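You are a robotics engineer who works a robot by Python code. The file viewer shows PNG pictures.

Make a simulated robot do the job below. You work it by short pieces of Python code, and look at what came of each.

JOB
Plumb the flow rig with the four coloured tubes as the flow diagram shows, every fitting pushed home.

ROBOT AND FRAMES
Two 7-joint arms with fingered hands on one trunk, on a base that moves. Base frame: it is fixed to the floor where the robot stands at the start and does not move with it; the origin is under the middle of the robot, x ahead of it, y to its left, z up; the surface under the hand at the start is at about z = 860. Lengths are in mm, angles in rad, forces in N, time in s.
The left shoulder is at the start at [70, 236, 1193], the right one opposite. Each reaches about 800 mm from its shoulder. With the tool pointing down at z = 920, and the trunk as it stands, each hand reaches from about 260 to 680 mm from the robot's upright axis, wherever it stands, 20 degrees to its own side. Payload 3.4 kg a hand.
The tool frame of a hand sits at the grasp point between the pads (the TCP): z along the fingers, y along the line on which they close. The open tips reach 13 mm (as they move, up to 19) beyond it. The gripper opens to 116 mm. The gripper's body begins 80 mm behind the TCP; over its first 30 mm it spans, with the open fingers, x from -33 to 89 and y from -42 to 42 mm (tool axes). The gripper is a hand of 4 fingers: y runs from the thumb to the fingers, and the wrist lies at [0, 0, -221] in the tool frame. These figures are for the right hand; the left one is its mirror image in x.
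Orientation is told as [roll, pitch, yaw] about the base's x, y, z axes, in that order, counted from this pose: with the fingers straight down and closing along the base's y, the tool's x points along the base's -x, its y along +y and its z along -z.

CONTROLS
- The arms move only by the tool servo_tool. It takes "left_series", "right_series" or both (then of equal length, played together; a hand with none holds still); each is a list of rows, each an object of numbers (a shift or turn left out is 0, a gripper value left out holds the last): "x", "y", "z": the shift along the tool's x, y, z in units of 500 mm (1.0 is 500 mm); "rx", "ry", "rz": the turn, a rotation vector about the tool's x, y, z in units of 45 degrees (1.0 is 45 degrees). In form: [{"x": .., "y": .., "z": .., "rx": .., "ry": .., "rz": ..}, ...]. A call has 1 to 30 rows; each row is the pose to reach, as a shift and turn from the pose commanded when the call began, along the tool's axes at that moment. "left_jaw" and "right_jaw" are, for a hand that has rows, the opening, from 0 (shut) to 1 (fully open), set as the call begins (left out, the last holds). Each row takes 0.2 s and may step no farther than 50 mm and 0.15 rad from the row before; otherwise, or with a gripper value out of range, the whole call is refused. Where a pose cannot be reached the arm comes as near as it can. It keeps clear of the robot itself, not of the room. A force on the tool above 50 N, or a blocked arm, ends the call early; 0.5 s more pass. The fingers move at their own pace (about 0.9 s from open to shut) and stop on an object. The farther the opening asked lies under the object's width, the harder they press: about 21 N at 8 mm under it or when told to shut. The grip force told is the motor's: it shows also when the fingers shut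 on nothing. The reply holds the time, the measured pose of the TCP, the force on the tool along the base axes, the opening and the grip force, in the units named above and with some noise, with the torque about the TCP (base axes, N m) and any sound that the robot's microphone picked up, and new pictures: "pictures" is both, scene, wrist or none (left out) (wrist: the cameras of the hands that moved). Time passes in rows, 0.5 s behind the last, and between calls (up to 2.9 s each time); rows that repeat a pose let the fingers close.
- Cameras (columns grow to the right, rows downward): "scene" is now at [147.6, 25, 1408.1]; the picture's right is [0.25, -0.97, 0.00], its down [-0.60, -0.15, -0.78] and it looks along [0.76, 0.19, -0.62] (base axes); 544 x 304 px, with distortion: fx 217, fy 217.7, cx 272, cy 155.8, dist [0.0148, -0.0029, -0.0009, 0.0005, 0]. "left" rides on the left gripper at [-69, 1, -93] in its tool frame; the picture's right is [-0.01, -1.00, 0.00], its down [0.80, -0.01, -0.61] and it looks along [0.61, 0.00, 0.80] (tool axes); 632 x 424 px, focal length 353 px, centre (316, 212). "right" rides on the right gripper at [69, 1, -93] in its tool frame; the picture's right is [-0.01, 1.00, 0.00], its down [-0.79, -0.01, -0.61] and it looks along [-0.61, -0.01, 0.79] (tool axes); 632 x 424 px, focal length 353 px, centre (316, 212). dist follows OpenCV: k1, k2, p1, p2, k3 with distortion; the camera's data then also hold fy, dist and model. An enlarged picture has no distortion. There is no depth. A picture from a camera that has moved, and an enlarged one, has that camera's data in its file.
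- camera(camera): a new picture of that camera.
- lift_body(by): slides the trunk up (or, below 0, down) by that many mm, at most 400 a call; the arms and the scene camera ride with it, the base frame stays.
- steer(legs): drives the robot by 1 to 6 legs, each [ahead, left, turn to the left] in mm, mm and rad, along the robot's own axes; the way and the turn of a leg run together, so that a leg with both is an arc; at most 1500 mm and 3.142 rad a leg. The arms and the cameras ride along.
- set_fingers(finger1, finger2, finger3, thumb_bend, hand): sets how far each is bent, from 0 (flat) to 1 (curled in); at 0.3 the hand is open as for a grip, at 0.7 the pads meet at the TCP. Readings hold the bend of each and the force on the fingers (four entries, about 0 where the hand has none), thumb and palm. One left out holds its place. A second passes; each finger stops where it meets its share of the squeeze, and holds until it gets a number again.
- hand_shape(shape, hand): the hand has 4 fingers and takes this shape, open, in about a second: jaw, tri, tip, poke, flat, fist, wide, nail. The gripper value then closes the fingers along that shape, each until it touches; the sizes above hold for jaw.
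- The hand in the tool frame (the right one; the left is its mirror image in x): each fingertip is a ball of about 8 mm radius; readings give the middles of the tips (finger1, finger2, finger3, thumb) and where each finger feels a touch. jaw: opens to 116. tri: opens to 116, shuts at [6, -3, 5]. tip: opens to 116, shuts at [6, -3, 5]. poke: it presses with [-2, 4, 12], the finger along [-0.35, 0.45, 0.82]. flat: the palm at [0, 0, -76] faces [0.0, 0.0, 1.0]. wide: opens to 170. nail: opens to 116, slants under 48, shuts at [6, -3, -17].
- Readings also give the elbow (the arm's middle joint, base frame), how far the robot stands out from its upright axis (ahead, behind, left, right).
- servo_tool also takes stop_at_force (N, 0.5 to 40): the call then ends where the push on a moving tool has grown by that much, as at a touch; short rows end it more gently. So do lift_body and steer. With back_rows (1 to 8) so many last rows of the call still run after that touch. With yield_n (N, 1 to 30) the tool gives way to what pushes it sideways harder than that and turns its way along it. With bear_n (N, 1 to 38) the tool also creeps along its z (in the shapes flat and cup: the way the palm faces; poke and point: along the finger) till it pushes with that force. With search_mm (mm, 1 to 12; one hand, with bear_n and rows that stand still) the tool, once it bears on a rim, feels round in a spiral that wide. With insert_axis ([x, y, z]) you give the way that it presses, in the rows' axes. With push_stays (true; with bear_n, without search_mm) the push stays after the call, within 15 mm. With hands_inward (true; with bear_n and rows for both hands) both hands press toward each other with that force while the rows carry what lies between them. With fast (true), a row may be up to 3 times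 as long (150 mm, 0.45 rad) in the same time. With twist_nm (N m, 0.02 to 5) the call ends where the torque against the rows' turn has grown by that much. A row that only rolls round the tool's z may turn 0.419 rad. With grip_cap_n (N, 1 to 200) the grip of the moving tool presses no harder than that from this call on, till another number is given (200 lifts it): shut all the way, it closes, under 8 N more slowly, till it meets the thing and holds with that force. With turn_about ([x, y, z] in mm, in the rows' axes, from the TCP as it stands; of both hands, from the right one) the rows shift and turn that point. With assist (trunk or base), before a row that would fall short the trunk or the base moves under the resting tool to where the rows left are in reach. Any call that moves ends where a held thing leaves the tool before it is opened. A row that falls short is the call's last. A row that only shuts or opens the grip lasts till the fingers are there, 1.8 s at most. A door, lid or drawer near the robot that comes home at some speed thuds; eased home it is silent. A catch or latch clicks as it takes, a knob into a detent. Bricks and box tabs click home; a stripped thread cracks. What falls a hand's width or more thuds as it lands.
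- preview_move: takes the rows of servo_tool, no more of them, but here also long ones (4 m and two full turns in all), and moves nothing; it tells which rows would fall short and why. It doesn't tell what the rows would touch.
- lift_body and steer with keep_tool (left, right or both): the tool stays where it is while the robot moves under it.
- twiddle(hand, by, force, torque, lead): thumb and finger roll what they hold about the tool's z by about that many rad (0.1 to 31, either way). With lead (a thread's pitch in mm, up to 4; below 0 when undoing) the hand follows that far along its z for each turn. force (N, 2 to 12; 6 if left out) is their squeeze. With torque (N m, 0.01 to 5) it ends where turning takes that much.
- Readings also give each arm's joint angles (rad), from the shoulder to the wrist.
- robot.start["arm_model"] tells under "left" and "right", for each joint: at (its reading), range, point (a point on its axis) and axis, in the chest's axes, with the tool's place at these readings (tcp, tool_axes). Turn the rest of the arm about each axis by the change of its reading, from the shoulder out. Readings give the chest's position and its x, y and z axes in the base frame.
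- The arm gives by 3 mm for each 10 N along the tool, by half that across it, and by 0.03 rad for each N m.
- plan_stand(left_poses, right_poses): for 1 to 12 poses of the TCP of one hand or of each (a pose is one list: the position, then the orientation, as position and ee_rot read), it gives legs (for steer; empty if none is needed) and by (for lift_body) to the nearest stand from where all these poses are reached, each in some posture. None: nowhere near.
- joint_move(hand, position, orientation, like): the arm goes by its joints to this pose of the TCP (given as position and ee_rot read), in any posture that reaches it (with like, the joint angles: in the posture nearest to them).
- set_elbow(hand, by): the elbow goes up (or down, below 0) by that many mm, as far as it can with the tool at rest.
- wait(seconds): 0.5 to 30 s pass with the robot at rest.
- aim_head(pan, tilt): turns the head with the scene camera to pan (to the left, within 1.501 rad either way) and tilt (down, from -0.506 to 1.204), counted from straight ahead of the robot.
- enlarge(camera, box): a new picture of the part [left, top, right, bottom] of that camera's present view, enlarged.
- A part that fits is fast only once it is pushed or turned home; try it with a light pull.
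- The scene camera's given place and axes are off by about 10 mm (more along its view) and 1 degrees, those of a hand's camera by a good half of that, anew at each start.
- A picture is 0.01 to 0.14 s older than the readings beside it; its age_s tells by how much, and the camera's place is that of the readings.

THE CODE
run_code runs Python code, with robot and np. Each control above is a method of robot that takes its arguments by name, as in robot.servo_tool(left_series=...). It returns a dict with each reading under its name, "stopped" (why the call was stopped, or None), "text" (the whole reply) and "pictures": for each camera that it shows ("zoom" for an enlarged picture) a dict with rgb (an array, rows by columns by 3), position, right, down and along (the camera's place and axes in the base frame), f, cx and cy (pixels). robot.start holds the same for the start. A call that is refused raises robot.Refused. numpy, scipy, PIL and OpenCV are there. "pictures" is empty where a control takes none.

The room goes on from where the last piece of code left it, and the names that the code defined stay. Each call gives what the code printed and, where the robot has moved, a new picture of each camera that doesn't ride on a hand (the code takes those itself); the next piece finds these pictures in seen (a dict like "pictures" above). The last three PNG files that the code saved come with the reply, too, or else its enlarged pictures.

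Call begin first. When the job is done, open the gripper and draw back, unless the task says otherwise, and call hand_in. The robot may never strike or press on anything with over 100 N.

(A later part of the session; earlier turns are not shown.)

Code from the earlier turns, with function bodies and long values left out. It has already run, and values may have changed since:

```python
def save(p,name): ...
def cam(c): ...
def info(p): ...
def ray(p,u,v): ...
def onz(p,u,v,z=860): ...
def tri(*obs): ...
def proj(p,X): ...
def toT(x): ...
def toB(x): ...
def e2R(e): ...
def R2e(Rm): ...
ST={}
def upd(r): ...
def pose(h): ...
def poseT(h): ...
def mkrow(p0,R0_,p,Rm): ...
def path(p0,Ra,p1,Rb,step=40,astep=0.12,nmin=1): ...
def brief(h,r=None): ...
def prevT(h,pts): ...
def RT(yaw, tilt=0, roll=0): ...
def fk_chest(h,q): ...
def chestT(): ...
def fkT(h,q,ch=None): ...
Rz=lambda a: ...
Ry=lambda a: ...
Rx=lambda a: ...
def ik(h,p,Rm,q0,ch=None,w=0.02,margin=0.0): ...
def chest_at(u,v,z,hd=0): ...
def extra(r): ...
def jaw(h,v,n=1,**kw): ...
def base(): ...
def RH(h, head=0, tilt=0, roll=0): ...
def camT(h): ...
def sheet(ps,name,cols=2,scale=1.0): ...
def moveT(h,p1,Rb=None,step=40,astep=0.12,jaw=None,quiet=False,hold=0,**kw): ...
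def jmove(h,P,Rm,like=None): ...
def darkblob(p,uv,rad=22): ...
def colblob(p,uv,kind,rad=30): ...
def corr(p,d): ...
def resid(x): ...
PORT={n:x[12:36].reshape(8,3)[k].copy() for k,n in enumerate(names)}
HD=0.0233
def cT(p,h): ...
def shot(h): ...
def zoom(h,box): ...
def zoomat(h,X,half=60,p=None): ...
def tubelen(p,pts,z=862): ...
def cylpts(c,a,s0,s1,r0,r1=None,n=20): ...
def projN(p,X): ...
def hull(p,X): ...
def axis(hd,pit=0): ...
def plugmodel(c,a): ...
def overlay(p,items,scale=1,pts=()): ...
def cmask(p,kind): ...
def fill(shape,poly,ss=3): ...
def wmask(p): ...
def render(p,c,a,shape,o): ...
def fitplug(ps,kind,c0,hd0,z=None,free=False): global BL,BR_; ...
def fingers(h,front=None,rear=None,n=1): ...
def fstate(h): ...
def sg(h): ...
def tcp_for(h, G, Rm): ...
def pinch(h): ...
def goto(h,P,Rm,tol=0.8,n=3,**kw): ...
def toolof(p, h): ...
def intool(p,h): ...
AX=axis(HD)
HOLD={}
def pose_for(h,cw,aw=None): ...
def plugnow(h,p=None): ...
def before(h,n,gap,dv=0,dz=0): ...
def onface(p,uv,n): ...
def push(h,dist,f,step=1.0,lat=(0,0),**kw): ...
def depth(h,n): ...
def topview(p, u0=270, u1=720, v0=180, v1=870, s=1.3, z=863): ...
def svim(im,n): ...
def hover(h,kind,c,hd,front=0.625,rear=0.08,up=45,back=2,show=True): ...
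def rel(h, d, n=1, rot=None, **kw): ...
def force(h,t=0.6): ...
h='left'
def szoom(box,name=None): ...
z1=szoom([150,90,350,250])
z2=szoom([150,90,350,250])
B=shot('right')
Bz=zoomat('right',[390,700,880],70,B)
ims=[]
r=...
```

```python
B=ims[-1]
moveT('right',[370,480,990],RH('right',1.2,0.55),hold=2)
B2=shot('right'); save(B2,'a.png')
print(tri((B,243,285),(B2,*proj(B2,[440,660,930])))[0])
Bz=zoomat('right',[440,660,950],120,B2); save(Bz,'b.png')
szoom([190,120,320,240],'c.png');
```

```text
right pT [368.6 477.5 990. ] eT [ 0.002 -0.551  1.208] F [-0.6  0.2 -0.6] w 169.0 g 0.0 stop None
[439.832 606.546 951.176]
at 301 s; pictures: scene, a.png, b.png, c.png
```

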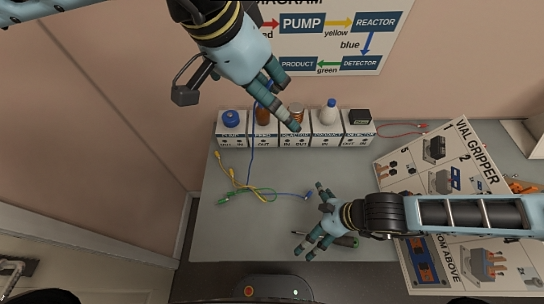

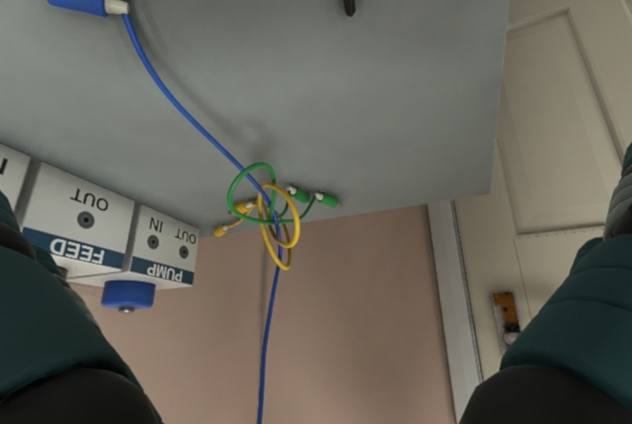

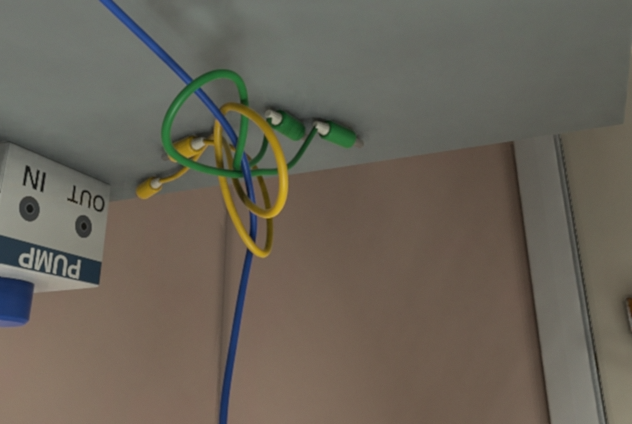

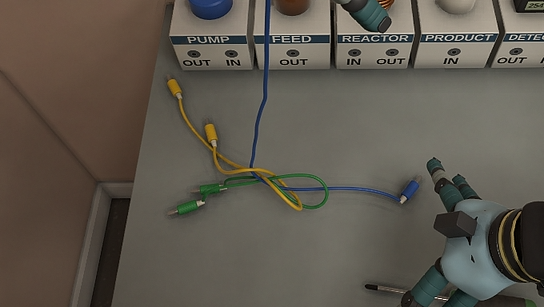

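```python
ims=[]
for P,tl in (([470,610,1400],0.6),([470,620,1460],0.8),([470,620,1520],1.0),([470,620,1570],1.1)):
    r=moveT(h,P,RH(h,-0.7,tl),step=8,stop_at_force=3); fstate(h)
    ims.append(shot('right'))
    if r['stopped'] or r['off']: break
sheet([i['rgb'][::-1,::-1] for i in ims],'a.png')
```

```text
left pT [ 468.7  610.3 1399.9] eT [-0.003  0.602  2.437] F [-0.3 -0.1 -0.6] w 156.7 g 5.1 stop None
  bend [0.08, 0.65, 0.7, 0.14] front tips [19.3, 15.4, 3.8] [18.8, -8.5, 3.7] ff [0.1, 5.8, 5.4, 0.0, 0.0, 0.0]
left pT [ 469.5  621.8 1460.5] eT [0.004 0.8   2.443] F [-0.6  0.1 -0.4] w 156.7 g 5.3 stop None
  bend [0.08, 0.65, 0.7, 0.14] front tips [19.3, 15.4, 3.8] [18.8, -8.5, 3.7] ff [0.1, 5.8, 5.4, 0.0, 0.0, 0.1]
left pT [ 470.5  618.4 1518.9] eT [0.    1.    2.447] F [ 0.5 -0.6  0.2] w 156.7 g 0.0 stop None
  bend [0.08, 0.7, 0.73, 0.14] front tips [19.0, 9.2, 1.7] [19.0, -3.1, -0.4] ff [0.0, 0.0, 0.0, 0.0, 0.0, 0.0]
left pT [ 470.1  619.  1569.7] eT [0.002 1.095 2.441] F [-0.1  0.2  0.4] w 156.7 g 0.0 stop None
  bend [0.08, 0.7, 0.73, 0.14] front tips [19.0, 9.2, 1.7] [19.0, -3.1, -0.4] ff [0.0, 0.0, 0.1, 0.0, 0.0, 0.0]
at 313 s; pictures: scene, a.png
```

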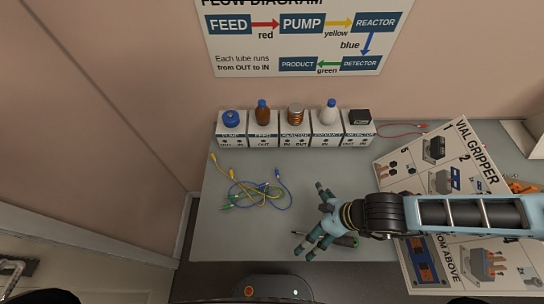

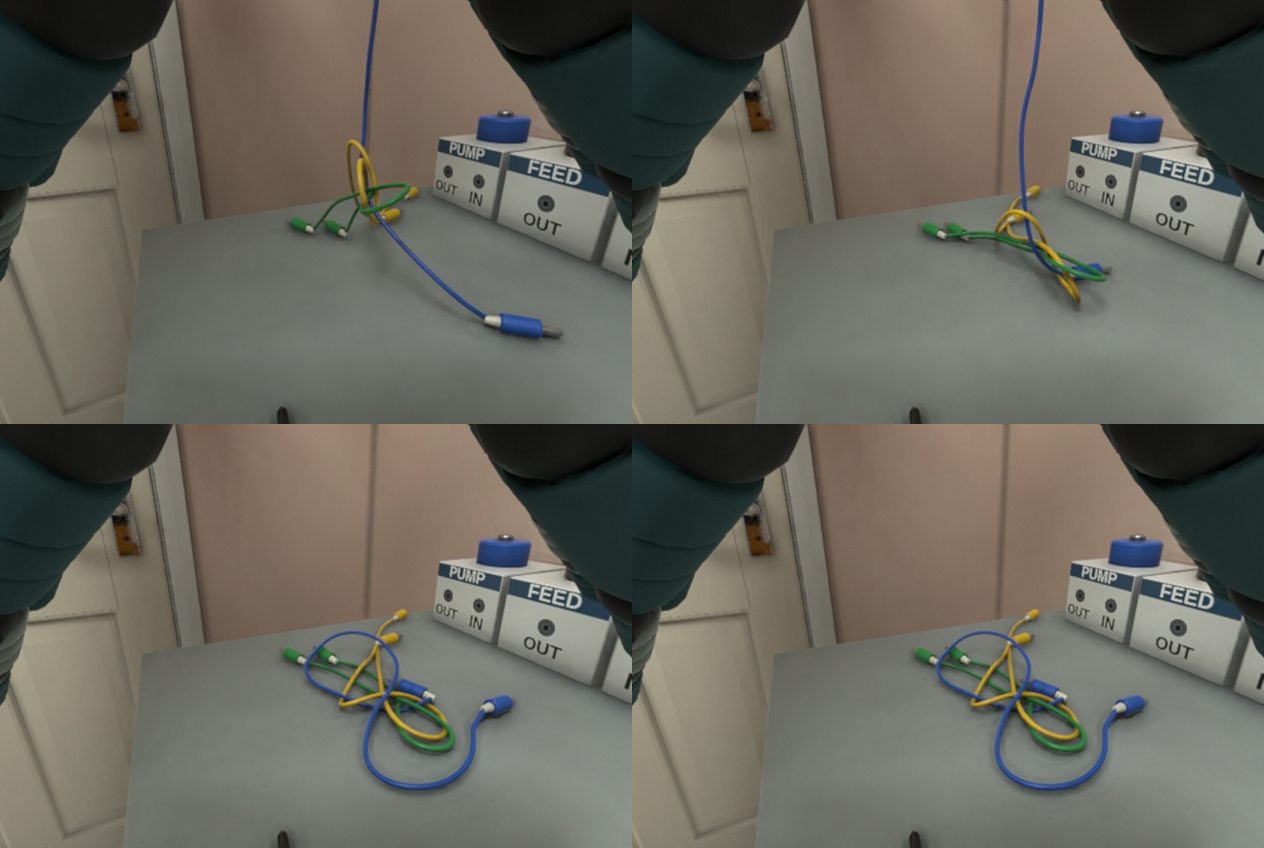

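```python
moveT('right',[400,400,1200],RH('right',0.6))
moveT('right',[420,300,1300],RH('right',0.3))
upd(robot.hand_shape(shape='wide',hand='left'))
moveT('left',[470,680,1200],RH('left',-0.2,0))
upd(robot.lift_body(by=-100)); base()
moveT('left',[500,680,1040],RH('left',-0.1,-0.5),hold=2)
B=shot('left'); svim(topview(B,330,700,480,860,2.2,z=866),'b.png')
```

```text
right pT [ 386.9  440.8 1089.5] eT [ 0.047 -0.29   0.901] F [-0.1 -0.2  0. ] w 169.0 g 0.1 stop None
  !! off by 118.5 0.425 [1.593, 1.208, -1.955, 2.52, -1.962, 1.077, 2.04]
right pT [ 389.   434.1 1101.3] eT [ 0.053 -0.273  0.872] F [ 0.2 -0.8 -0.8] w 169.0 g 0.0 stop None
  !! off by 241.7 0.641 [1.62, 1.225, -1.929, 2.517, -1.892, 1.108, 2.03]
left pT [ 471.3  678.5 1202.4] eT [-0.005  0.001  2.94 ] F [-0.4  0.2 -0.3] w 168.0 g 0.1 stop None
base [ 68.5 588.5] 0.0 chest z 1289.6
left pT [ 499.9  681.  1041.3] eT [ 0.005 -0.502  3.037] F [-0.5  0.2  0. ] w 168.0 g 0.0 stop None
at 323 s; pictures: scene, b.png
```

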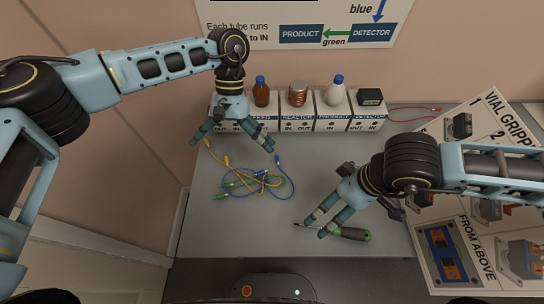

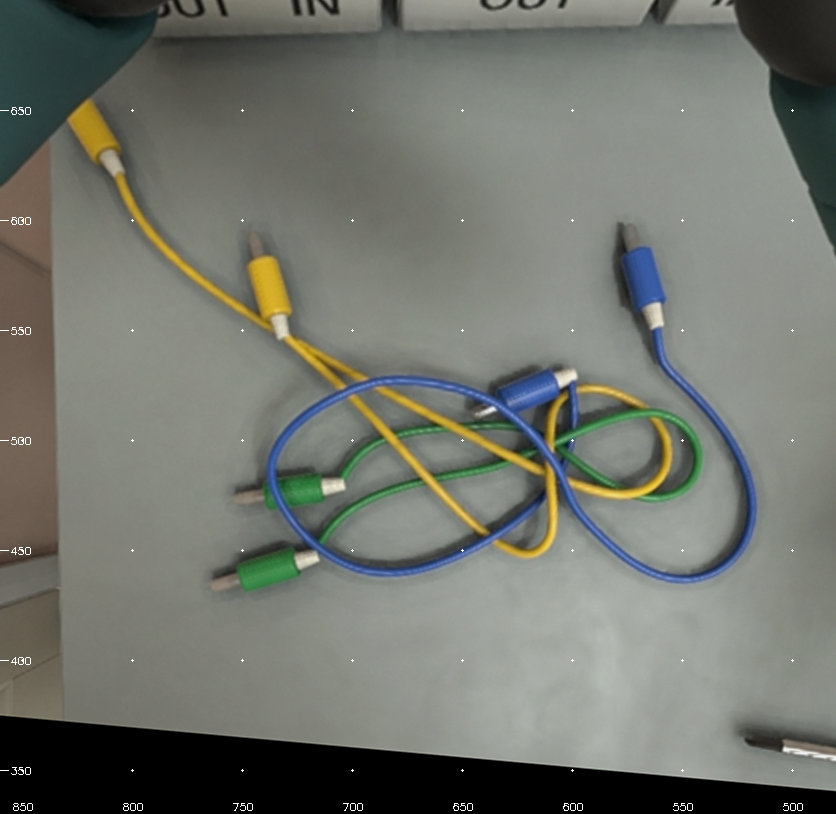

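```python
class Off(Exception): pass
_mv=moveT
def moveT(h,p1,Rb=None,allow=False,**kw):
    r=_mv(h,p1,Rb,**kw)
    if r['off'] and not r['stopped'] and not allow: raise Off('fell short')
    return r
print(toT(ST['right_elbow']),ST['right_joint angles']); brief('right')
moveT('right',[470,400,1100],RH('right',0.5))
moveT('right',[480,270,1250],RH('right',0.3))
print(toT(ST['right_elbow']),ST['right_joint angles'])
c,hd,sc=fitplug([B],'blue',[574,568],0.2); print(c,hd,sc)
moveT('left',[550,580,980],RH('left',hd))
upd(robot.hand_shape(shape='nail',hand='left'))
jaw('left',0.21,n=5); print(ST['left_fingertips'],ST['left_bend'],ST['left_joint angles'])
c,hd=hover('left','blue',c,hd,front=None,up=20)
```

```text
[ 254.637  103.967 1278.3  ] [1.58, 1.225, -1.909, 2.513, -1.916, 1.108, 2.032]
right pT [ 389.   434.3 1000.5] eT [ 0.053 -0.273  0.872] F [-0.5  0.3  0.3] w 169.0 g 0.1 stop None
right pT [ 471.2  400.  1099.8] eT [-0.002  0.004  0.503] F [-0.2 -0.4  0.4] w 169.0 g 0.1 stop None
right pT [ 476.7  265.7 1250.2] eT [-0.002 -0.002  0.297] F [-0.9  0.5 -0.9] w 169.0 g 0.1 stop None
[ 247.661  104.137 1345.5  ] [2.101, 1.197, -1.588, 1.852, -1.241, 1.965, 1.993]
[572.342 568.288 867.5  ] 0.2833949941119205 0.776
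left pT [550.1 580.3 981.7] eT [ 0.002  0.001 -2.856] F [-0.2  0.5  0.6] w 168.0 g 0.0 stop None
left pT [549.9 579.9 981.7] eT [ 0.001  0.002 -2.858] F [-0.3  1.  -0.3] w 24.7 g 0.0 stop None
[[-18.7, 20.4, -18.0], [19.0, 19.8, -17.6], [19.3, -20.2, -17.5], [-19.0, -20.1, -17.0]] [0.66, 0.66, 0.67, 0.48] [1.731, 0.119, -2.051, 1.382, -1.312, 1.152, 3.025]
left pT [552.6 561.4 890.1] eT [ 0.    -0.001 -2.857] F [-0.3  0.3 -0.8] w 24.7 g 0.1 stop None
plug [574.594 567.219 867.5  ] 0.192 0.79 [1.515, -0.028, -2.117, 1.126, -1.372, 1.056, 2.971]
at 334 s; pictures: scene, a.png
```

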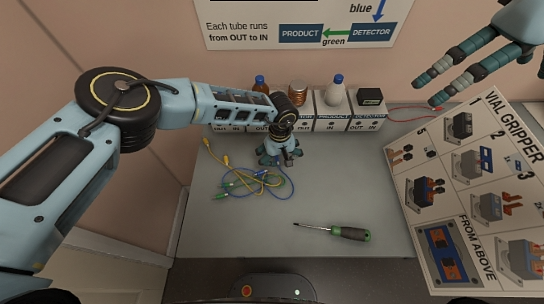

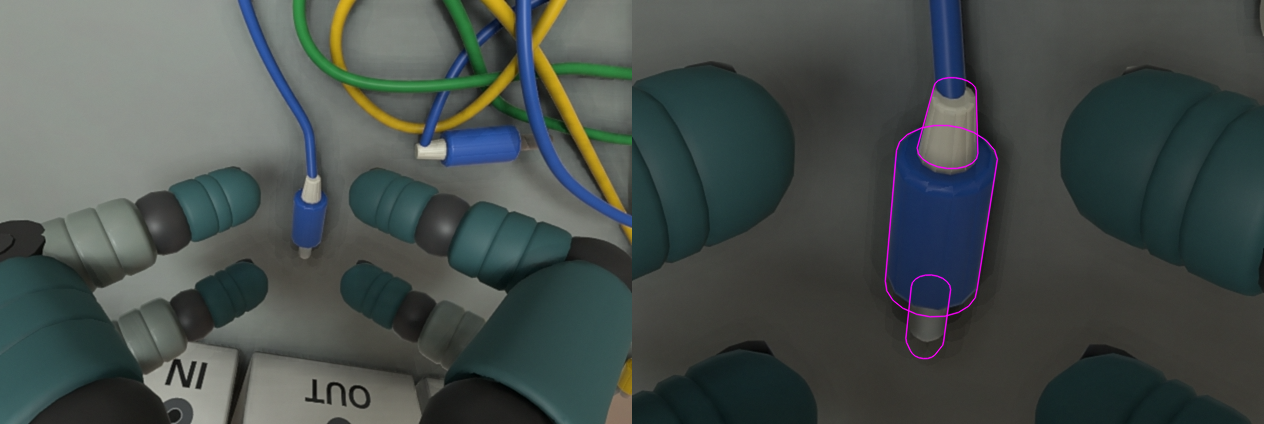

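```python
B2plug=(c.copy(),hd)
moveT('left',[552,570,980],RH('left',0.1))
upd(robot.hand_shape(shape='wide',hand='left'))
moveT('left',[510,620,930],RH('left',0.0,-0.35),hold=2)
B=shot('left'); Bz=zoomat('left',[490,600,866],110,B)
sheet([Bz['rgb'][::-1,::-1]],'a.png',cols=1,scale=1.5)
moveT('left',[470,640,930],RH('left',-1.2,0.1),hold=2)
C=shot('left'); Cz=zoomat('left',[490,600,866],90,C)
sheet([Cz['rgb'][::-1,::-1]],'b.png',cols=1,scale=1.5)
```

```text
left pT [550.4 570.  979.6] eT [ 0.002 -0.004 -3.041] F [-1.2  0.1 -0.4] w 24.7 g 0.0 stop None
left pT [510.9 619.2 932. ] eT [ 0.004 -0.351  3.14 ] F [0.3 1.  0.1] w 168.3 g 0.0 stop None
left pT [470.3 640.9 927.9] eT [-0.008  0.098  1.938] F [-0.4 -0.1 -0.5] w 168.3 g 0.0 stop None
at 340 s; pictures: scene, a.png, b.png
```

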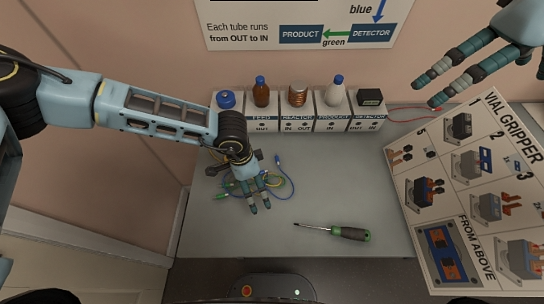

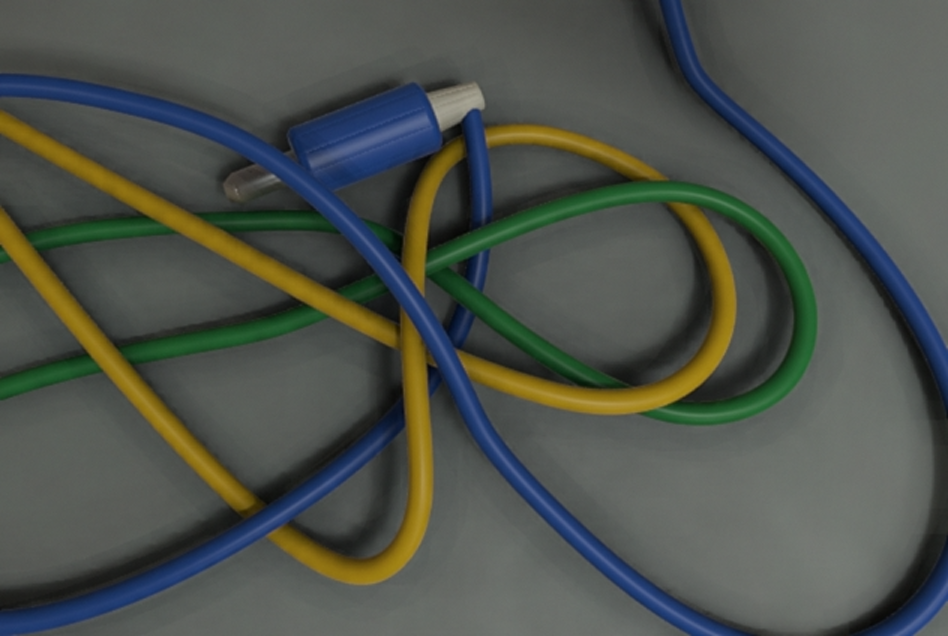

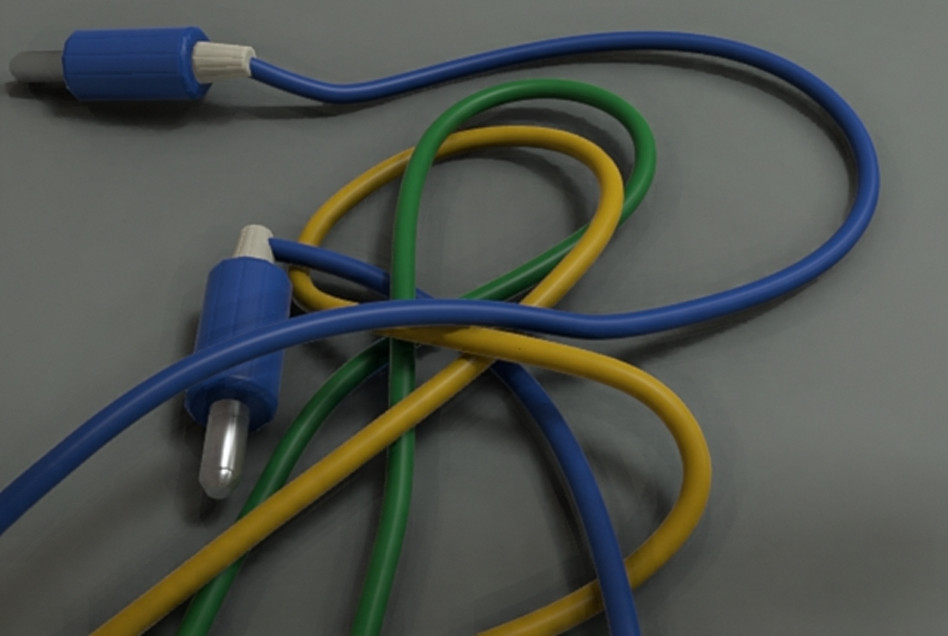

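```python
moveT('left',[520,680,1020],RH('left',0.0))
r=upd(robot.steer(legs=[[0,-90,0]])); base(); brief('left'); brief('right')
upd(robot.hand_shape(shape='jaw',hand='left'))
c,hd=B2plug
jaw('left',0.19,n=4)
c,hd=hover('left','blue',c,hd,front=None,up=25)
```

```text
left pT [ 519.2  680.3 1021.2] eT [ 0.    -0.004 -3.136] F [ 0.6 -1.1 -0.1] w 168.3 g 0.0 stop None
base [ 65.8 496.6] -0.004 chest z 1284.1
left pT [ 519.6  586.9 1021.3] eT [-0.001 -0.005 -3.137] F [ 0.3  0.  -0.4] w 168.3 g 0.0 stop None
right pT [ 476.8  170.7 1247.9] eT [ 0.    -0.004  0.295] F [0.3 0.  0.5] w 169.0 g 0.0 stop None
left pT [ 518.9  588.3 1020.3] eT [ 0.001 -0.005 -3.137] F [ 1.2 -0.1  0. ] w 20.9 g 0.0 stop None
left pT [554.3 562.3 897.2] eT [ 0.001 -0.    -2.95 ] F [-1.   0.1  0.4] w 21.5 g 0.0 stop None
plug [573.743 567.313 867.5  ] 0.197 0.791 [1.581, 0.283, -2.121, 1.412, -1.466, 1.033, 2.857]
at 350 s; pictures: scene, a.png
```

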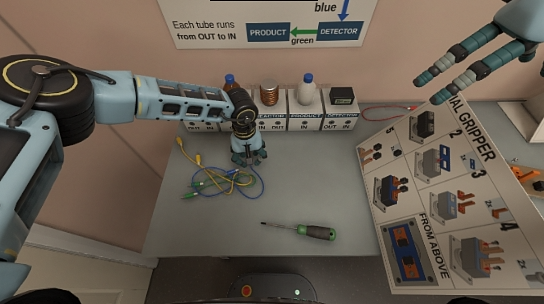

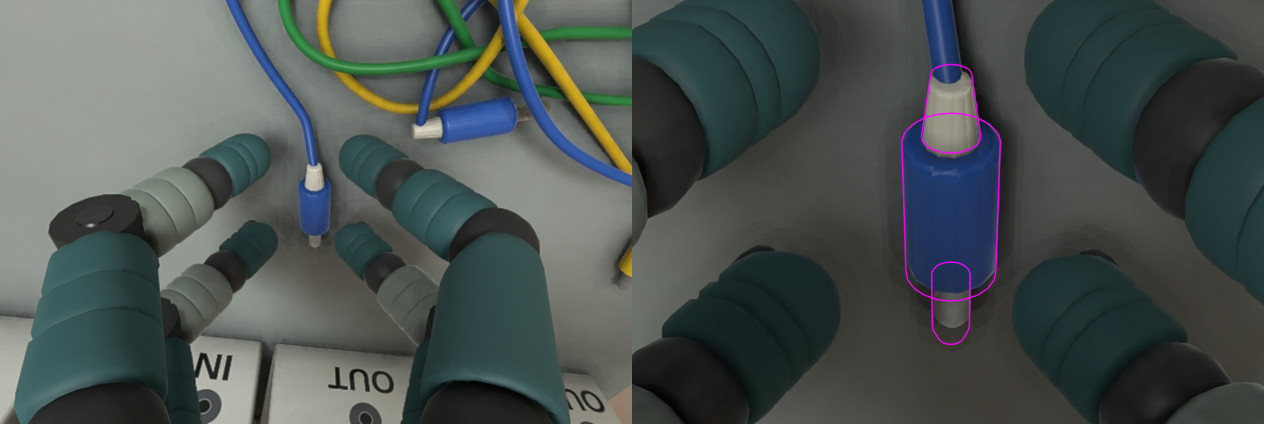

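```python
h='left'; Rm=RH(h,hd)
G=np.array([571,567.0,869.8])
goto(h,tcp_for(h,G+[0,0,8],Rm),Rm,step=10)
r=rel(h,[0,0,-10],5,stop_at_force=2.5); brief(h,r)
zb=[200,110,420,310]
A0=zoom(h,zb)
r=jaw(h,0.0,n=4); print(ST['left_fingertips'],ST['left_finger forces'])
A1=zoom(h,zb)
r=rel(h,[0,0,15],3); brief(h,r)
A2=zoom(h,zb)
upd(robot.wait(seconds=25)); brief(h); print(ST['left_fingertips'],ST['left_finger forces'])
A3=zoom(h,zb)
sheet([A0,A1,A2,A3],'a.png')
```

```text
left pT [552.8 562.9 883.2] eT [-0.001  0.002 -2.942] F [ 0.3 -0.2  0. ] w 21.5 g 0.1 stop None
left pT [552.8 564.4 874.5] eT [-0.002  0.001 -2.946] F [0.4 0.4 2. ] w 21.5 g 0.1 stop None
left pT [553.1 563.5 875.8] eT [ 0.    -0.001 -2.946] F [ 0.7 -0.5  6.7] w 0.2 g 4.2 stop None
[[-18.8, 8.5, 7.0], [19.4, 15.3, 5.5], [19.3, -14.3, 5.0], [-19.8, -5.2, 5.9]] [6.1, 0.6, 0.4, 0.0, 0.0, 0.0]
left pT [551.  564.7 888. ] eT [-0.002  0.002 -2.943] F [ 0.1 -0.3 -0.8] w 0.2 g 21.1 stop None
left pT [551.5 562.8 888.8] eT [-0.003  0.003 -2.943] F [0.4 0.4 0.2] w 0.2 g 21.0 stop None
[[-18.6, 6.2, 5.9], [18.9, 12.4, 4.4], [19.0, -12.2, 3.8], [-19.3, -3.0, 5.1]] [0.0, 19.1, 18.9, 0.1, 0.0, 0.0]
at 379 s; pictures: scene, a.png
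```

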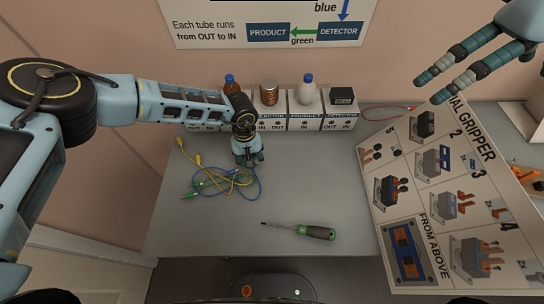

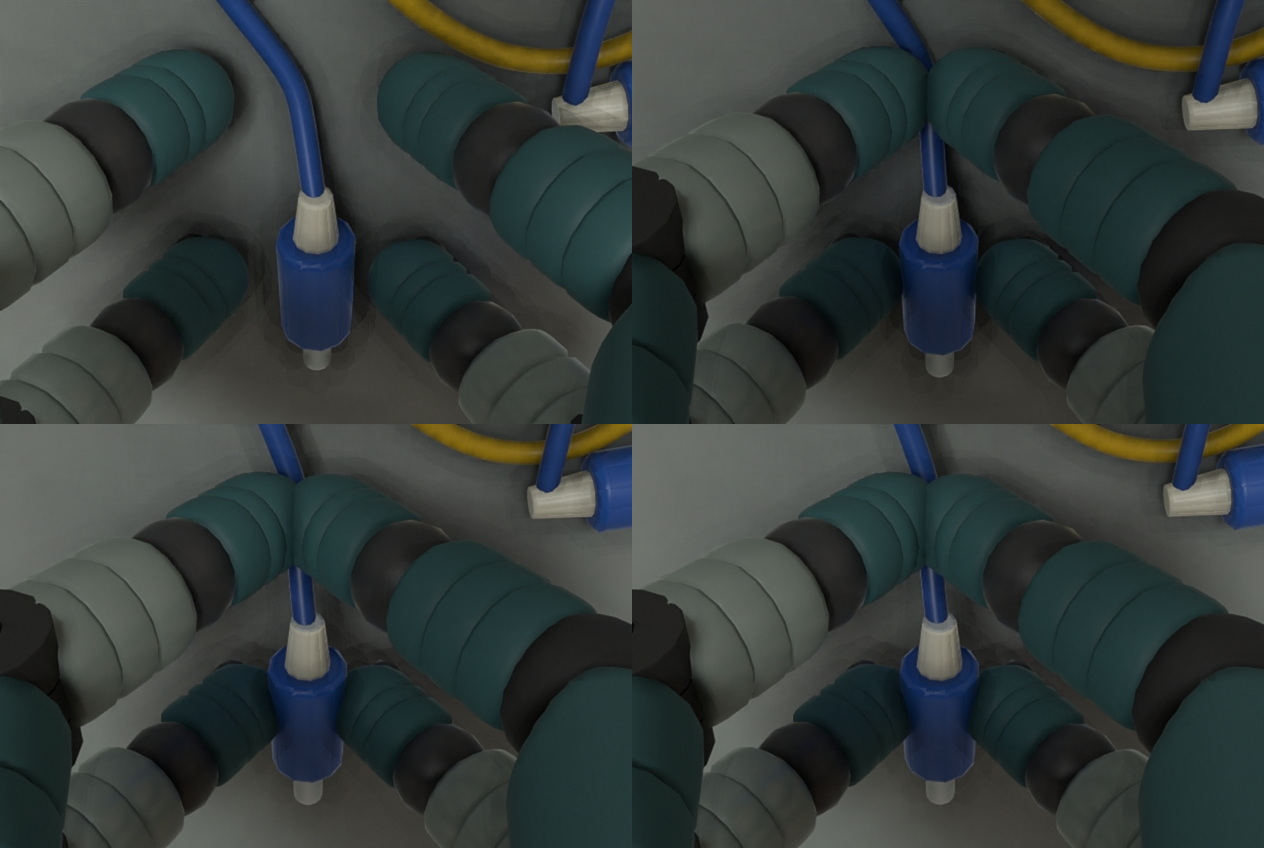

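```python
moveT(h,[520,590,1000],RH(h,0.0),step=12,stop_at_force=4)
moveT(h,[440,740,1200],RH(h,-0.3,0.1),step=15,stop_at_force=4); print(ST['left_finger forces'],ST['left_joint angles'])
upd(robot.hand_shape(shape='wide',hand='right'))
moveT('right',[480,400,1150],RH('right',0.3))
moveT('right',[470,540,960],RH('right',0.2,-0.1),hold=2); print(ST['right_joint angles'])
B=shot('right'); sheet([B['rgb'][::-1,::-1]],'a.png',cols=1); svim(topview(B,400,620,480,760,2.6,z=866),'b.png')
```

```text
left pT [ 521.2  592.2 1000.3] eT [ 0.    -0.001  3.139] F [-1.   0.9  0.2] w 0.2 g 20.5 stop None
left pT [ 441.2  739.9 1198.8] eT [0.003 0.102 2.844] F [-0.7  0.3  0.1] w 0.2 g 21.3 stop None
[0.1, 19.0, 18.8, 0.0, 0.0, 0.1] [2.346, 1.225, -1.92, 2.208, -1.203, 1.648, 2.238]
right pT [ 477.9  399.1 1151.7] eT [0.001 0.    0.307] F [-0.5 -0.8  0.4] w 169.0 g 0.0 stop None
right pT [471.  540.1 957.2] eT [-0.002  0.098  0.197] F [0.4 0.2 0.1] w 169.0 g 0.3 stop None
[1.543, 0.084, -1.862, 1.48, -1.482, 1.312, 2.751]
at 402 s; pictures: scene, a.png, b.png
```

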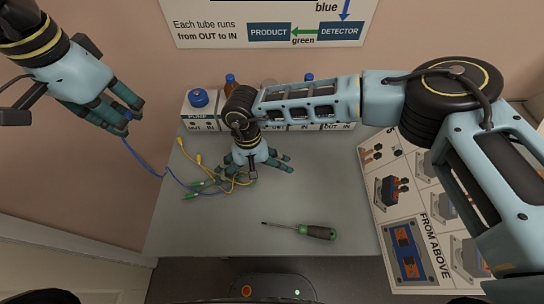

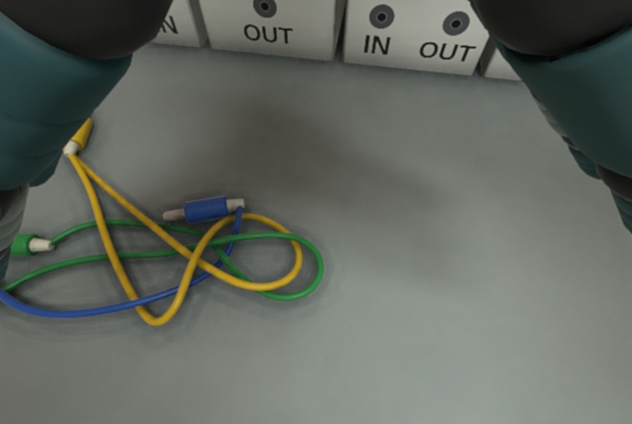

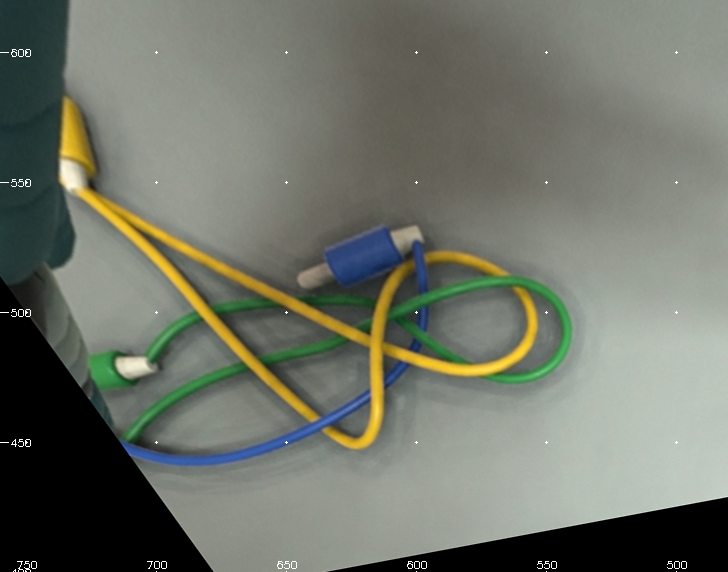

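```python
upd(robot.hand_shape(shape='jaw',hand='right'))
jaw('right',0.03,n=5); print(ST['right_fingertips'])
Rm=RH('right',0.05)
goto('right',tcp_for('right',[511,562,895],Rm),Rm); print(ST['right_joint angles'])
A0=zoom('right',[170,80,460,290])
r=rel('right',[0,0,-22],11,stop_at_force=3); brief('right',r)
r=upd(robot.servo_tool(right_series=[dict(z=0)]*6,bear_n=6,push_stays=True)); brief('right',r); print(ST['right_finger forces'])
A1=shot('right')
sheet([A0,A1],'a.png')
```

```text
right pT [471.  541.2 957.5] eT [-0.002  0.096  0.197] F [ 0.1 -0.5 -0.1] w 3.3 g 0.1 stop None
[[19.7, 10.3, 4.9], [-19.5, 10.3, 5.3], [-19.3, -9.6, 4.8], [19.7, -9.1, 4.8]]
right pT [493.  562.5 899.6] eT [ 0.006 -0.004  0.056] F [-0.4  0.2  0.2] w 3.3 g 0.0 stop None
[1.443, -0.012, -1.941, 1.33, -1.614, 1.175, 2.89]
right pT [492.3 561.4 880.8] eT [ 0.006 -0.004  0.057] F [-0.7  0.6  2. ] w 3.3 g 0.0 stop None
right pT [492.9 562.6 878.7] eT [ 0.007 -0.001  0.056] F [1.2 0.8 5.5] w 2.8 g 0.1 stop None
[0.0, 0.0, 0.0, 0.0, 0.0, 0.1]
at 415 s; pictures: scene, a.png
```

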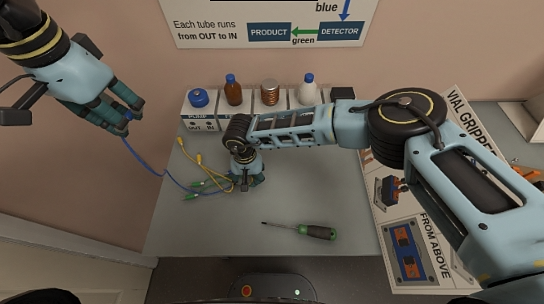

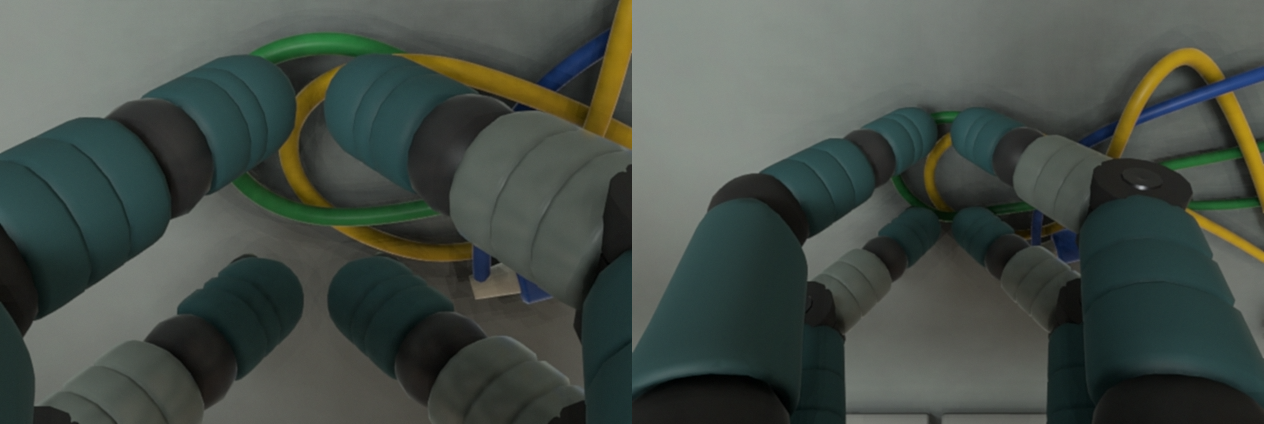

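```python
ims=[]
for P,tl in (([440,760,1330],0.55),([440,770,1410],0.85),([440,780,1460],1.0),([440,780,1510],1.15)):
    r=moveT('left',P,RH('left',-0.3,tl),step=10,stop_at_force=3.5,allow=True); print(ST['left_finger forces'],ST['left_joint angles'])
    ims.append(szoom([160,120,300,225]))
    if r['stopped'] or r['off']: break
sheet(ims,'a.png'); save(shot('right'),'b.png')
```

```text
left pT [ 440.6  757.1 1329.4] eT [-0.005  0.55   2.839] F [-0.2  0.4 -0.1] w 0.2 g 21.0 stop None
[0.1, 19.0, 19.0, 0.0, 0.0, 0.0] [2.534, 1.382, -1.644, 2.22, -1.192, 1.684, 2.194]
left pT [ 438.5  770.3 1411.8] eT [0.    0.851 2.841] F [ 0.2 -0.1 -1.3] w 0.2 g 21.2 stop None
[0.0, 19.0, 18.9, 0.1, 0.0, 0.0] [2.602, 1.44, -1.501, 2.169, -1.23, 1.623, 2.138]
left pT [ 441.2  780.3 1460.2] eT [0.01  0.997 2.847] F [-0.9 -0.5 -1.3] w 0.2 g 20.9 stop None
[0.0, 19.0, 18.9, 0.1, 0.0, 0.1] [2.62, 1.435, -1.436, 2.098, -1.258, 1.583, 2.098]
left pT [ 439.8  778.7 1510.1] eT [-0.003  1.154  2.841] F [-0.1 -0.4 -0.1] w 0.2 g 21.2 stop None
[0.0, 19.0, 18.9, 0.1, 0.0, 0.0] [2.635, 1.398, -1.377, 2.047, -1.312, 1.52, 2.103]
at 431 s; pictures: scene, a.png, b.png
```

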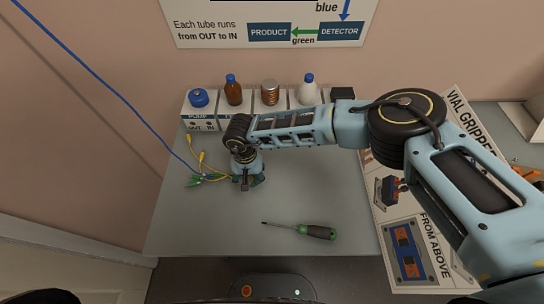

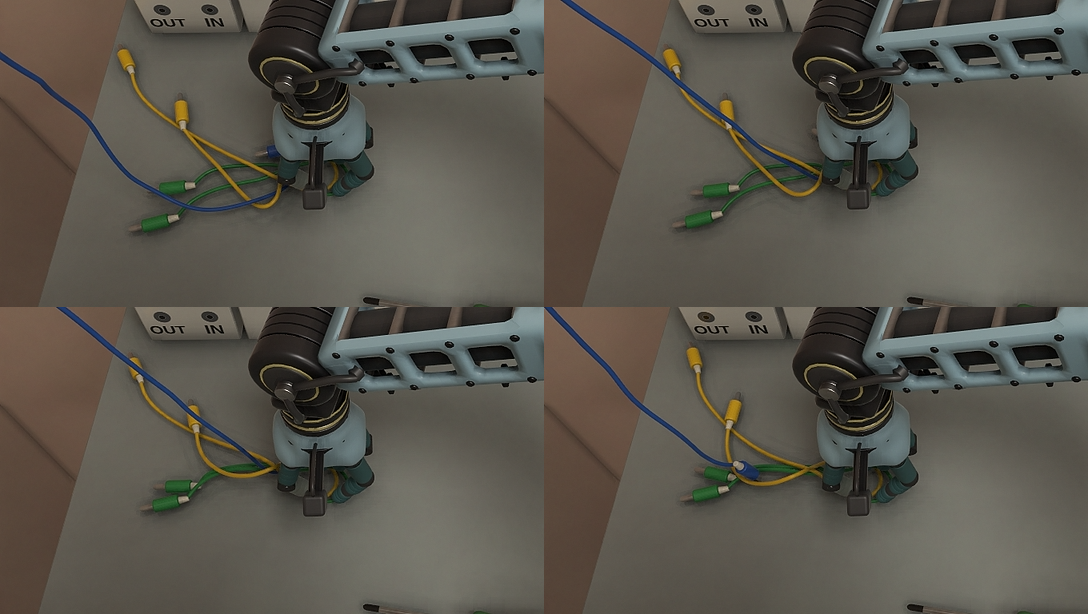

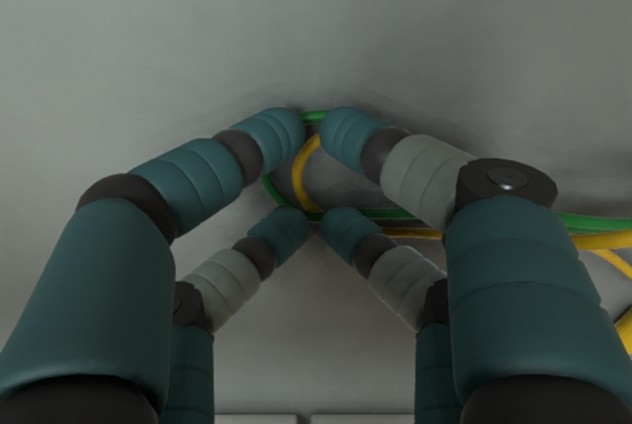

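```python
r=moveT('left',[450,740,1580],RH('left',-0.3,1.25),step=10,stop_at_force=3.5,allow=True); print(ST['left_finger forces'])
z1=szoom([140,100,300,225])
rel('right',[0,0,40],4)
moveT('right',[490,420,1050],RH('right',0.4))
moveT('right',[480,230,1250],RH('right',0.4))
z2=szoom([140,100,300,225])
sheet([z1,z2],'a.png')
for bv in (500,420,340):
    for tl in (0,0.3):
        Rm=RH('left',HD,tl); P=tcp_for('left',PORT['REA_OUT']-AX*15,Rm)
        q,e,ea,pts=ik('left',P,Rm,[1.5,0.3,-2,1.4,-1.5,1.0,2.6],chest_at(70,bv,1285)); print(bv,tl,q,round(e,1),pts[3])
```

```text
left pT [ 449.5  740.6 1580. ] eT [0.    1.247 2.844] F [ 0.   0.2 -1. ] w 0.2 g 20.8 stop None
[0.0, 19.1, 18.9, 0.0, 0.0, 0.0]
right pT [ 492.1  420.6 1050.7] eT [0.005 0.005 0.399] F [-0.1  0.4 -0.4] w 2.6 g 0.1 stop None
right pT [ 477.4  230.5 1249.4] eT [-0.002  0.003  0.399] F [-1.  -0.4  0.3] w 2.6 g 0.1 stop None
500 0 [ 1.317 -0.349 -1.897  0.203 -1.388  1.256  2.159] 15.1 [ 375.177  616.295 1214.553]
500 0.3 [ 1.439 -0.12  -2.057  0.826 -1.63   0.981  2.664] 0.0 [ 402.129  677.495 1237.241]
420 0 [ 1.38  -0.063 -1.912  0.528 -1.379  1.242  2.186] 0.1 [ 402.236  611.22  1224.856]
420 0.3 [ 1.51   0.158 -2.08   1.13  -1.698  0.928  2.703] 0.0 [ 410.383  673.49  1255.247]
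340 0 [ 1.439  0.219 -1.943  0.823 -1.386  1.191  2.187] 0.0 [ 406.766  608.575 1239.6  ]
340 0.3 [ 1.546  0.389 -2.102  1.292 -1.734  0.879  2.641] 0.0 [ 399.732  656.063 1264.783]
at 441 s; pictures: scene, a.png
```

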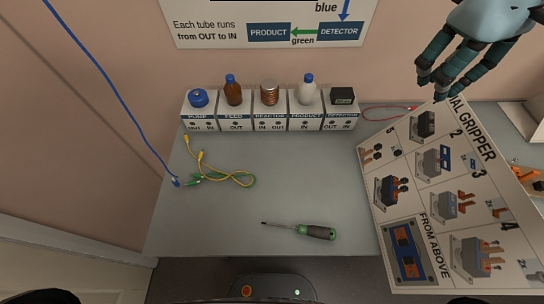

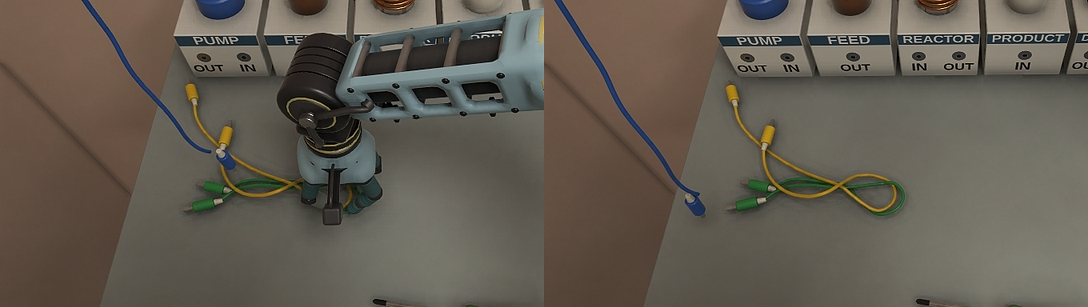

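```python
r=moveT('left',[500,600,1600],RH('left',-0.3,1.25),step=6); print(ST['left_joint angles'])
r=upd(robot.steer(legs=[[0,-130,0]],stop_at_force=5)); base(); brief('left',r)
r=moveT('left',[560,360,1590],RH('left',-0.3,1.25),step=5); print(ST['left_joint angles'])
upd(robot.wait(seconds=3)); print(ST['left_finger forces'])
r=upd(robot.aim_head(pan=0.1,tilt=0.9))
```

```text
left pT [ 498.8  600.2 1600.2] eT [-0.004  1.248  2.839] F [ 0.5 -0.6  0. ] w 0.2 g 20.9 stop None
[2.62, 0.737, -1.405, 1.707, -1.539, 1.4, 2.419]
base [ 70.3 362.9] -0.001 chest z 1283.7
left pT [ 498.4  471.8 1600.3] eT [-0.003  1.247  2.841] F [-0.3  0.5 -1. ] w 0.2 g 21.6 stop None
left pT [ 560.7  358.4 1590.3] eT [-0.004  1.249  2.839] F [-0.3 -0.1 -0.2] w 0.2 g 20.9 stop None
[2.539, 0.372, -1.471, 1.447, -1.679, 1.295, 2.517]
[0.1, 19.0, 18.9, 0.1, 0.0, 0.0]
at 464 s; pictures: scene
```

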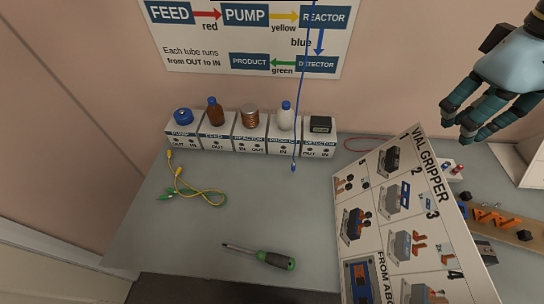

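```python
ims=[]
for P,tl in (([560,355,1530],1.25),([500,355,1490],1.15),([450,365,1410],1.0),([440,440,1300],0.75)):
    r=moveT('left',P,RH('left',-0.3,tl),step=8,stop_at_force=4); print(ST['left_finger forces'][1],ST['left_joint angles'])
    ims.append(szoom([200,130,360,240]))
sheet(ims,'a.png')
```

```text
left pT [ 560.   355.7 1529.8] eT [-0.005  1.249  2.83 ] F [-0.5 -0.6  0.4] w 0.2 g 21.0 stop None
19.1 [2.499, 0.466, -1.531, 1.705, -1.761, 1.237, 2.693]
left pT [ 500.1  355.5 1489.8] eT [0.005 1.156 2.851] F [ 0.3  0.  -0.2] w 0.2 g 20.9 stop None
19.0 [2.557, 0.499, -1.496, 1.88, -1.646, 1.347, 2.819]
left pT [ 448.2  364.6 1409.4] eT [-0.003  0.998  2.836] F [-1.1  0.4  0.2] w 0.2 g 21.0 stop None
19.0 [2.529, 0.564, -1.457, 2.126, -1.531, 1.414, 2.964]
left pT [ 442.2  439.2 1299.6] eT [0.002 0.756 2.844] F [ 0.4 -0.7 -0.3] w 0.2 g 21.0 stop None
19.0 [2.382, 0.85, -1.538, 2.402, -1.464, 1.391, 2.902]
at 482 s; pictures: scene, a.png
```

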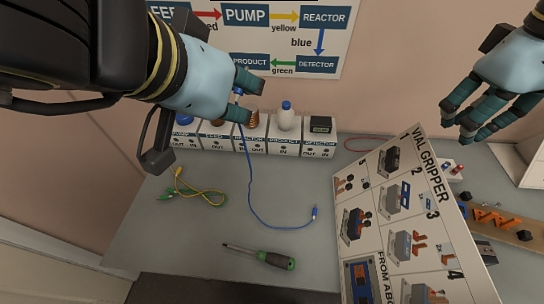

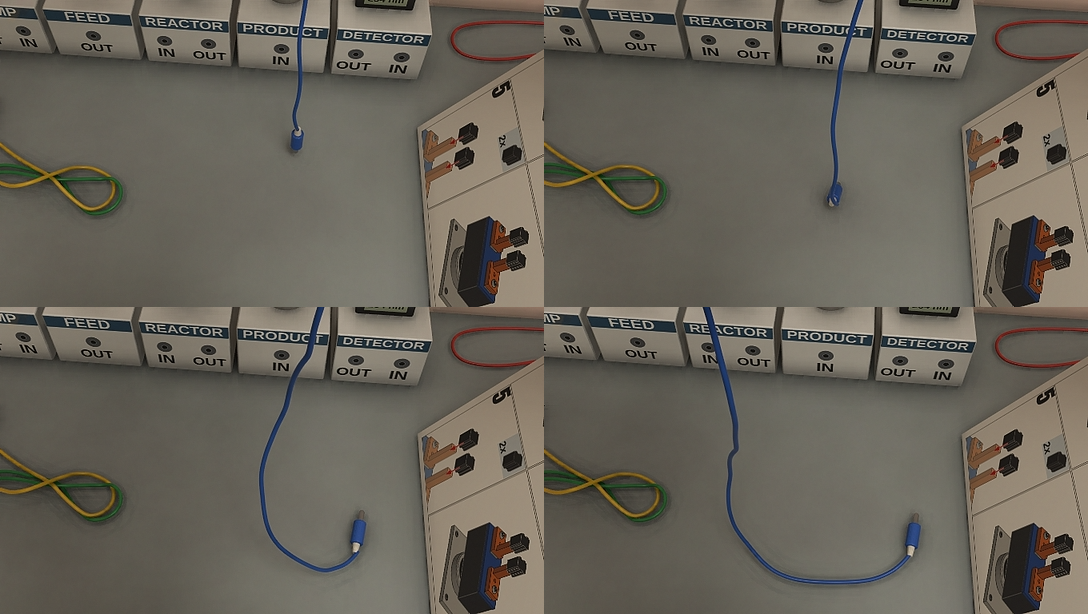

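```python
moveT('left',[500,460,1150],RH('left',-0.2,0.5),step=12)
moveT('left',[590,470,940],RH('left',HD,0.3),step=12,hold=2); print(ST['left_joint angles'],ST['left_finger forces'])
A=shot('left'); Az=zoom('left',[200,150,420,310])
upd(robot.hand_shape(shape='wide',hand='right'))
for P,hd_,tl in (([520,300,1100],1.2,0.3),([540,330,960],1.25,0.5)):
    q,e,ea,pts=ik('right',np.array(P,float),RH('right',hd_,tl),ST['right_joint angles']); print(q,e,pts[3],pts[5])
sheet([A,Az],'a.png')
```

```text
left pT [ 500.3  460.6 1148.9] eT [-0.001  0.494  2.942] F [ 0.5 -0.8 -0.6] w 0.2 g 21.0 stop None
left pT [587.8 467.5 939.7] eT [ 0.004  0.301 -3.115] F [1.1 0.3 0. ] w 0.2 g 20.7 stop None
[1.637, 0.49, -2.072, 1.689, -1.899, 1.009, 2.943] [0.0, 19.1, 18.9, 0.1, 0.1, 0.0]
[ 1.712  0.729 -1.651  1.937 -1.469  1.248  1.574] 0.011371983800267124 [ 360.421  -33.948 1315.539] [ 496.294  239.004 1311.516]
[ 1.407  0.69  -1.786  1.803 -1.713  0.796  1.446] 0.01970074604495762 [ 364.031  -25.311 1242.983] [ 506.542  229.257 1154.307]
at 491 s; pictures: scene, a.png
```

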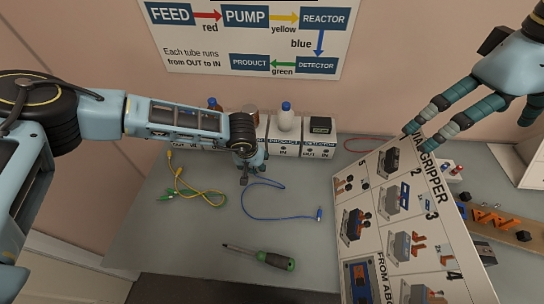

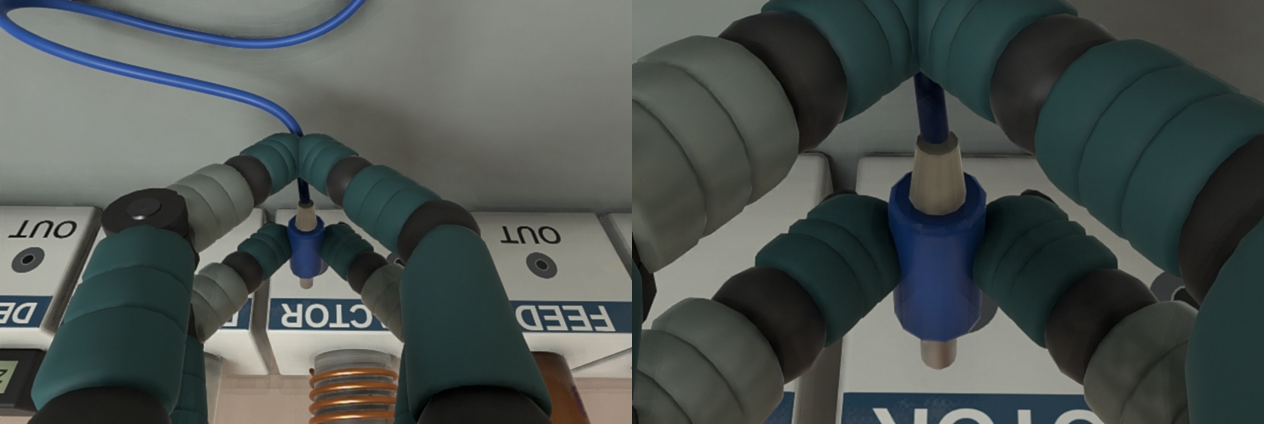

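```python
moveT('right',[520,250,1230],RH('right',1.0,0.1))
moveT('right',[550,340,1010],RH('right',1.2,0.4),hold=2); print(toT(ST['right_elbow']))
C=shot('right'); Cz=zoomat('right',pinch('left'),38,C)
A=shot('left'); Az=zoom('left',[200,150,420,310])
HOLD['left']=(np.array([19.5,0.3,4.5]),np.array([np.cos(.25),0,np.sin(.25)]))
pl=plugnow('left',Az)
sheet([overlay(Az,[pl]),overlay(Cz,[pl])],'a.png')
```

```text
right pT [ 519.1  250.5 1229.4] eT [-0.002 -0.093  1.001] F [-0.1  0.7  0.2] w 169.2 g 0.0 stop None
right pT [ 549.9  343.1 1011. ] eT [-0.001 -0.406  1.202] F [ 0.1  1.3 -0.2] w 169.2 g 0.1 stop None
[ 374.712   -4.279 1268.2  ]
at 495 s; pictures: scene, a.png
```

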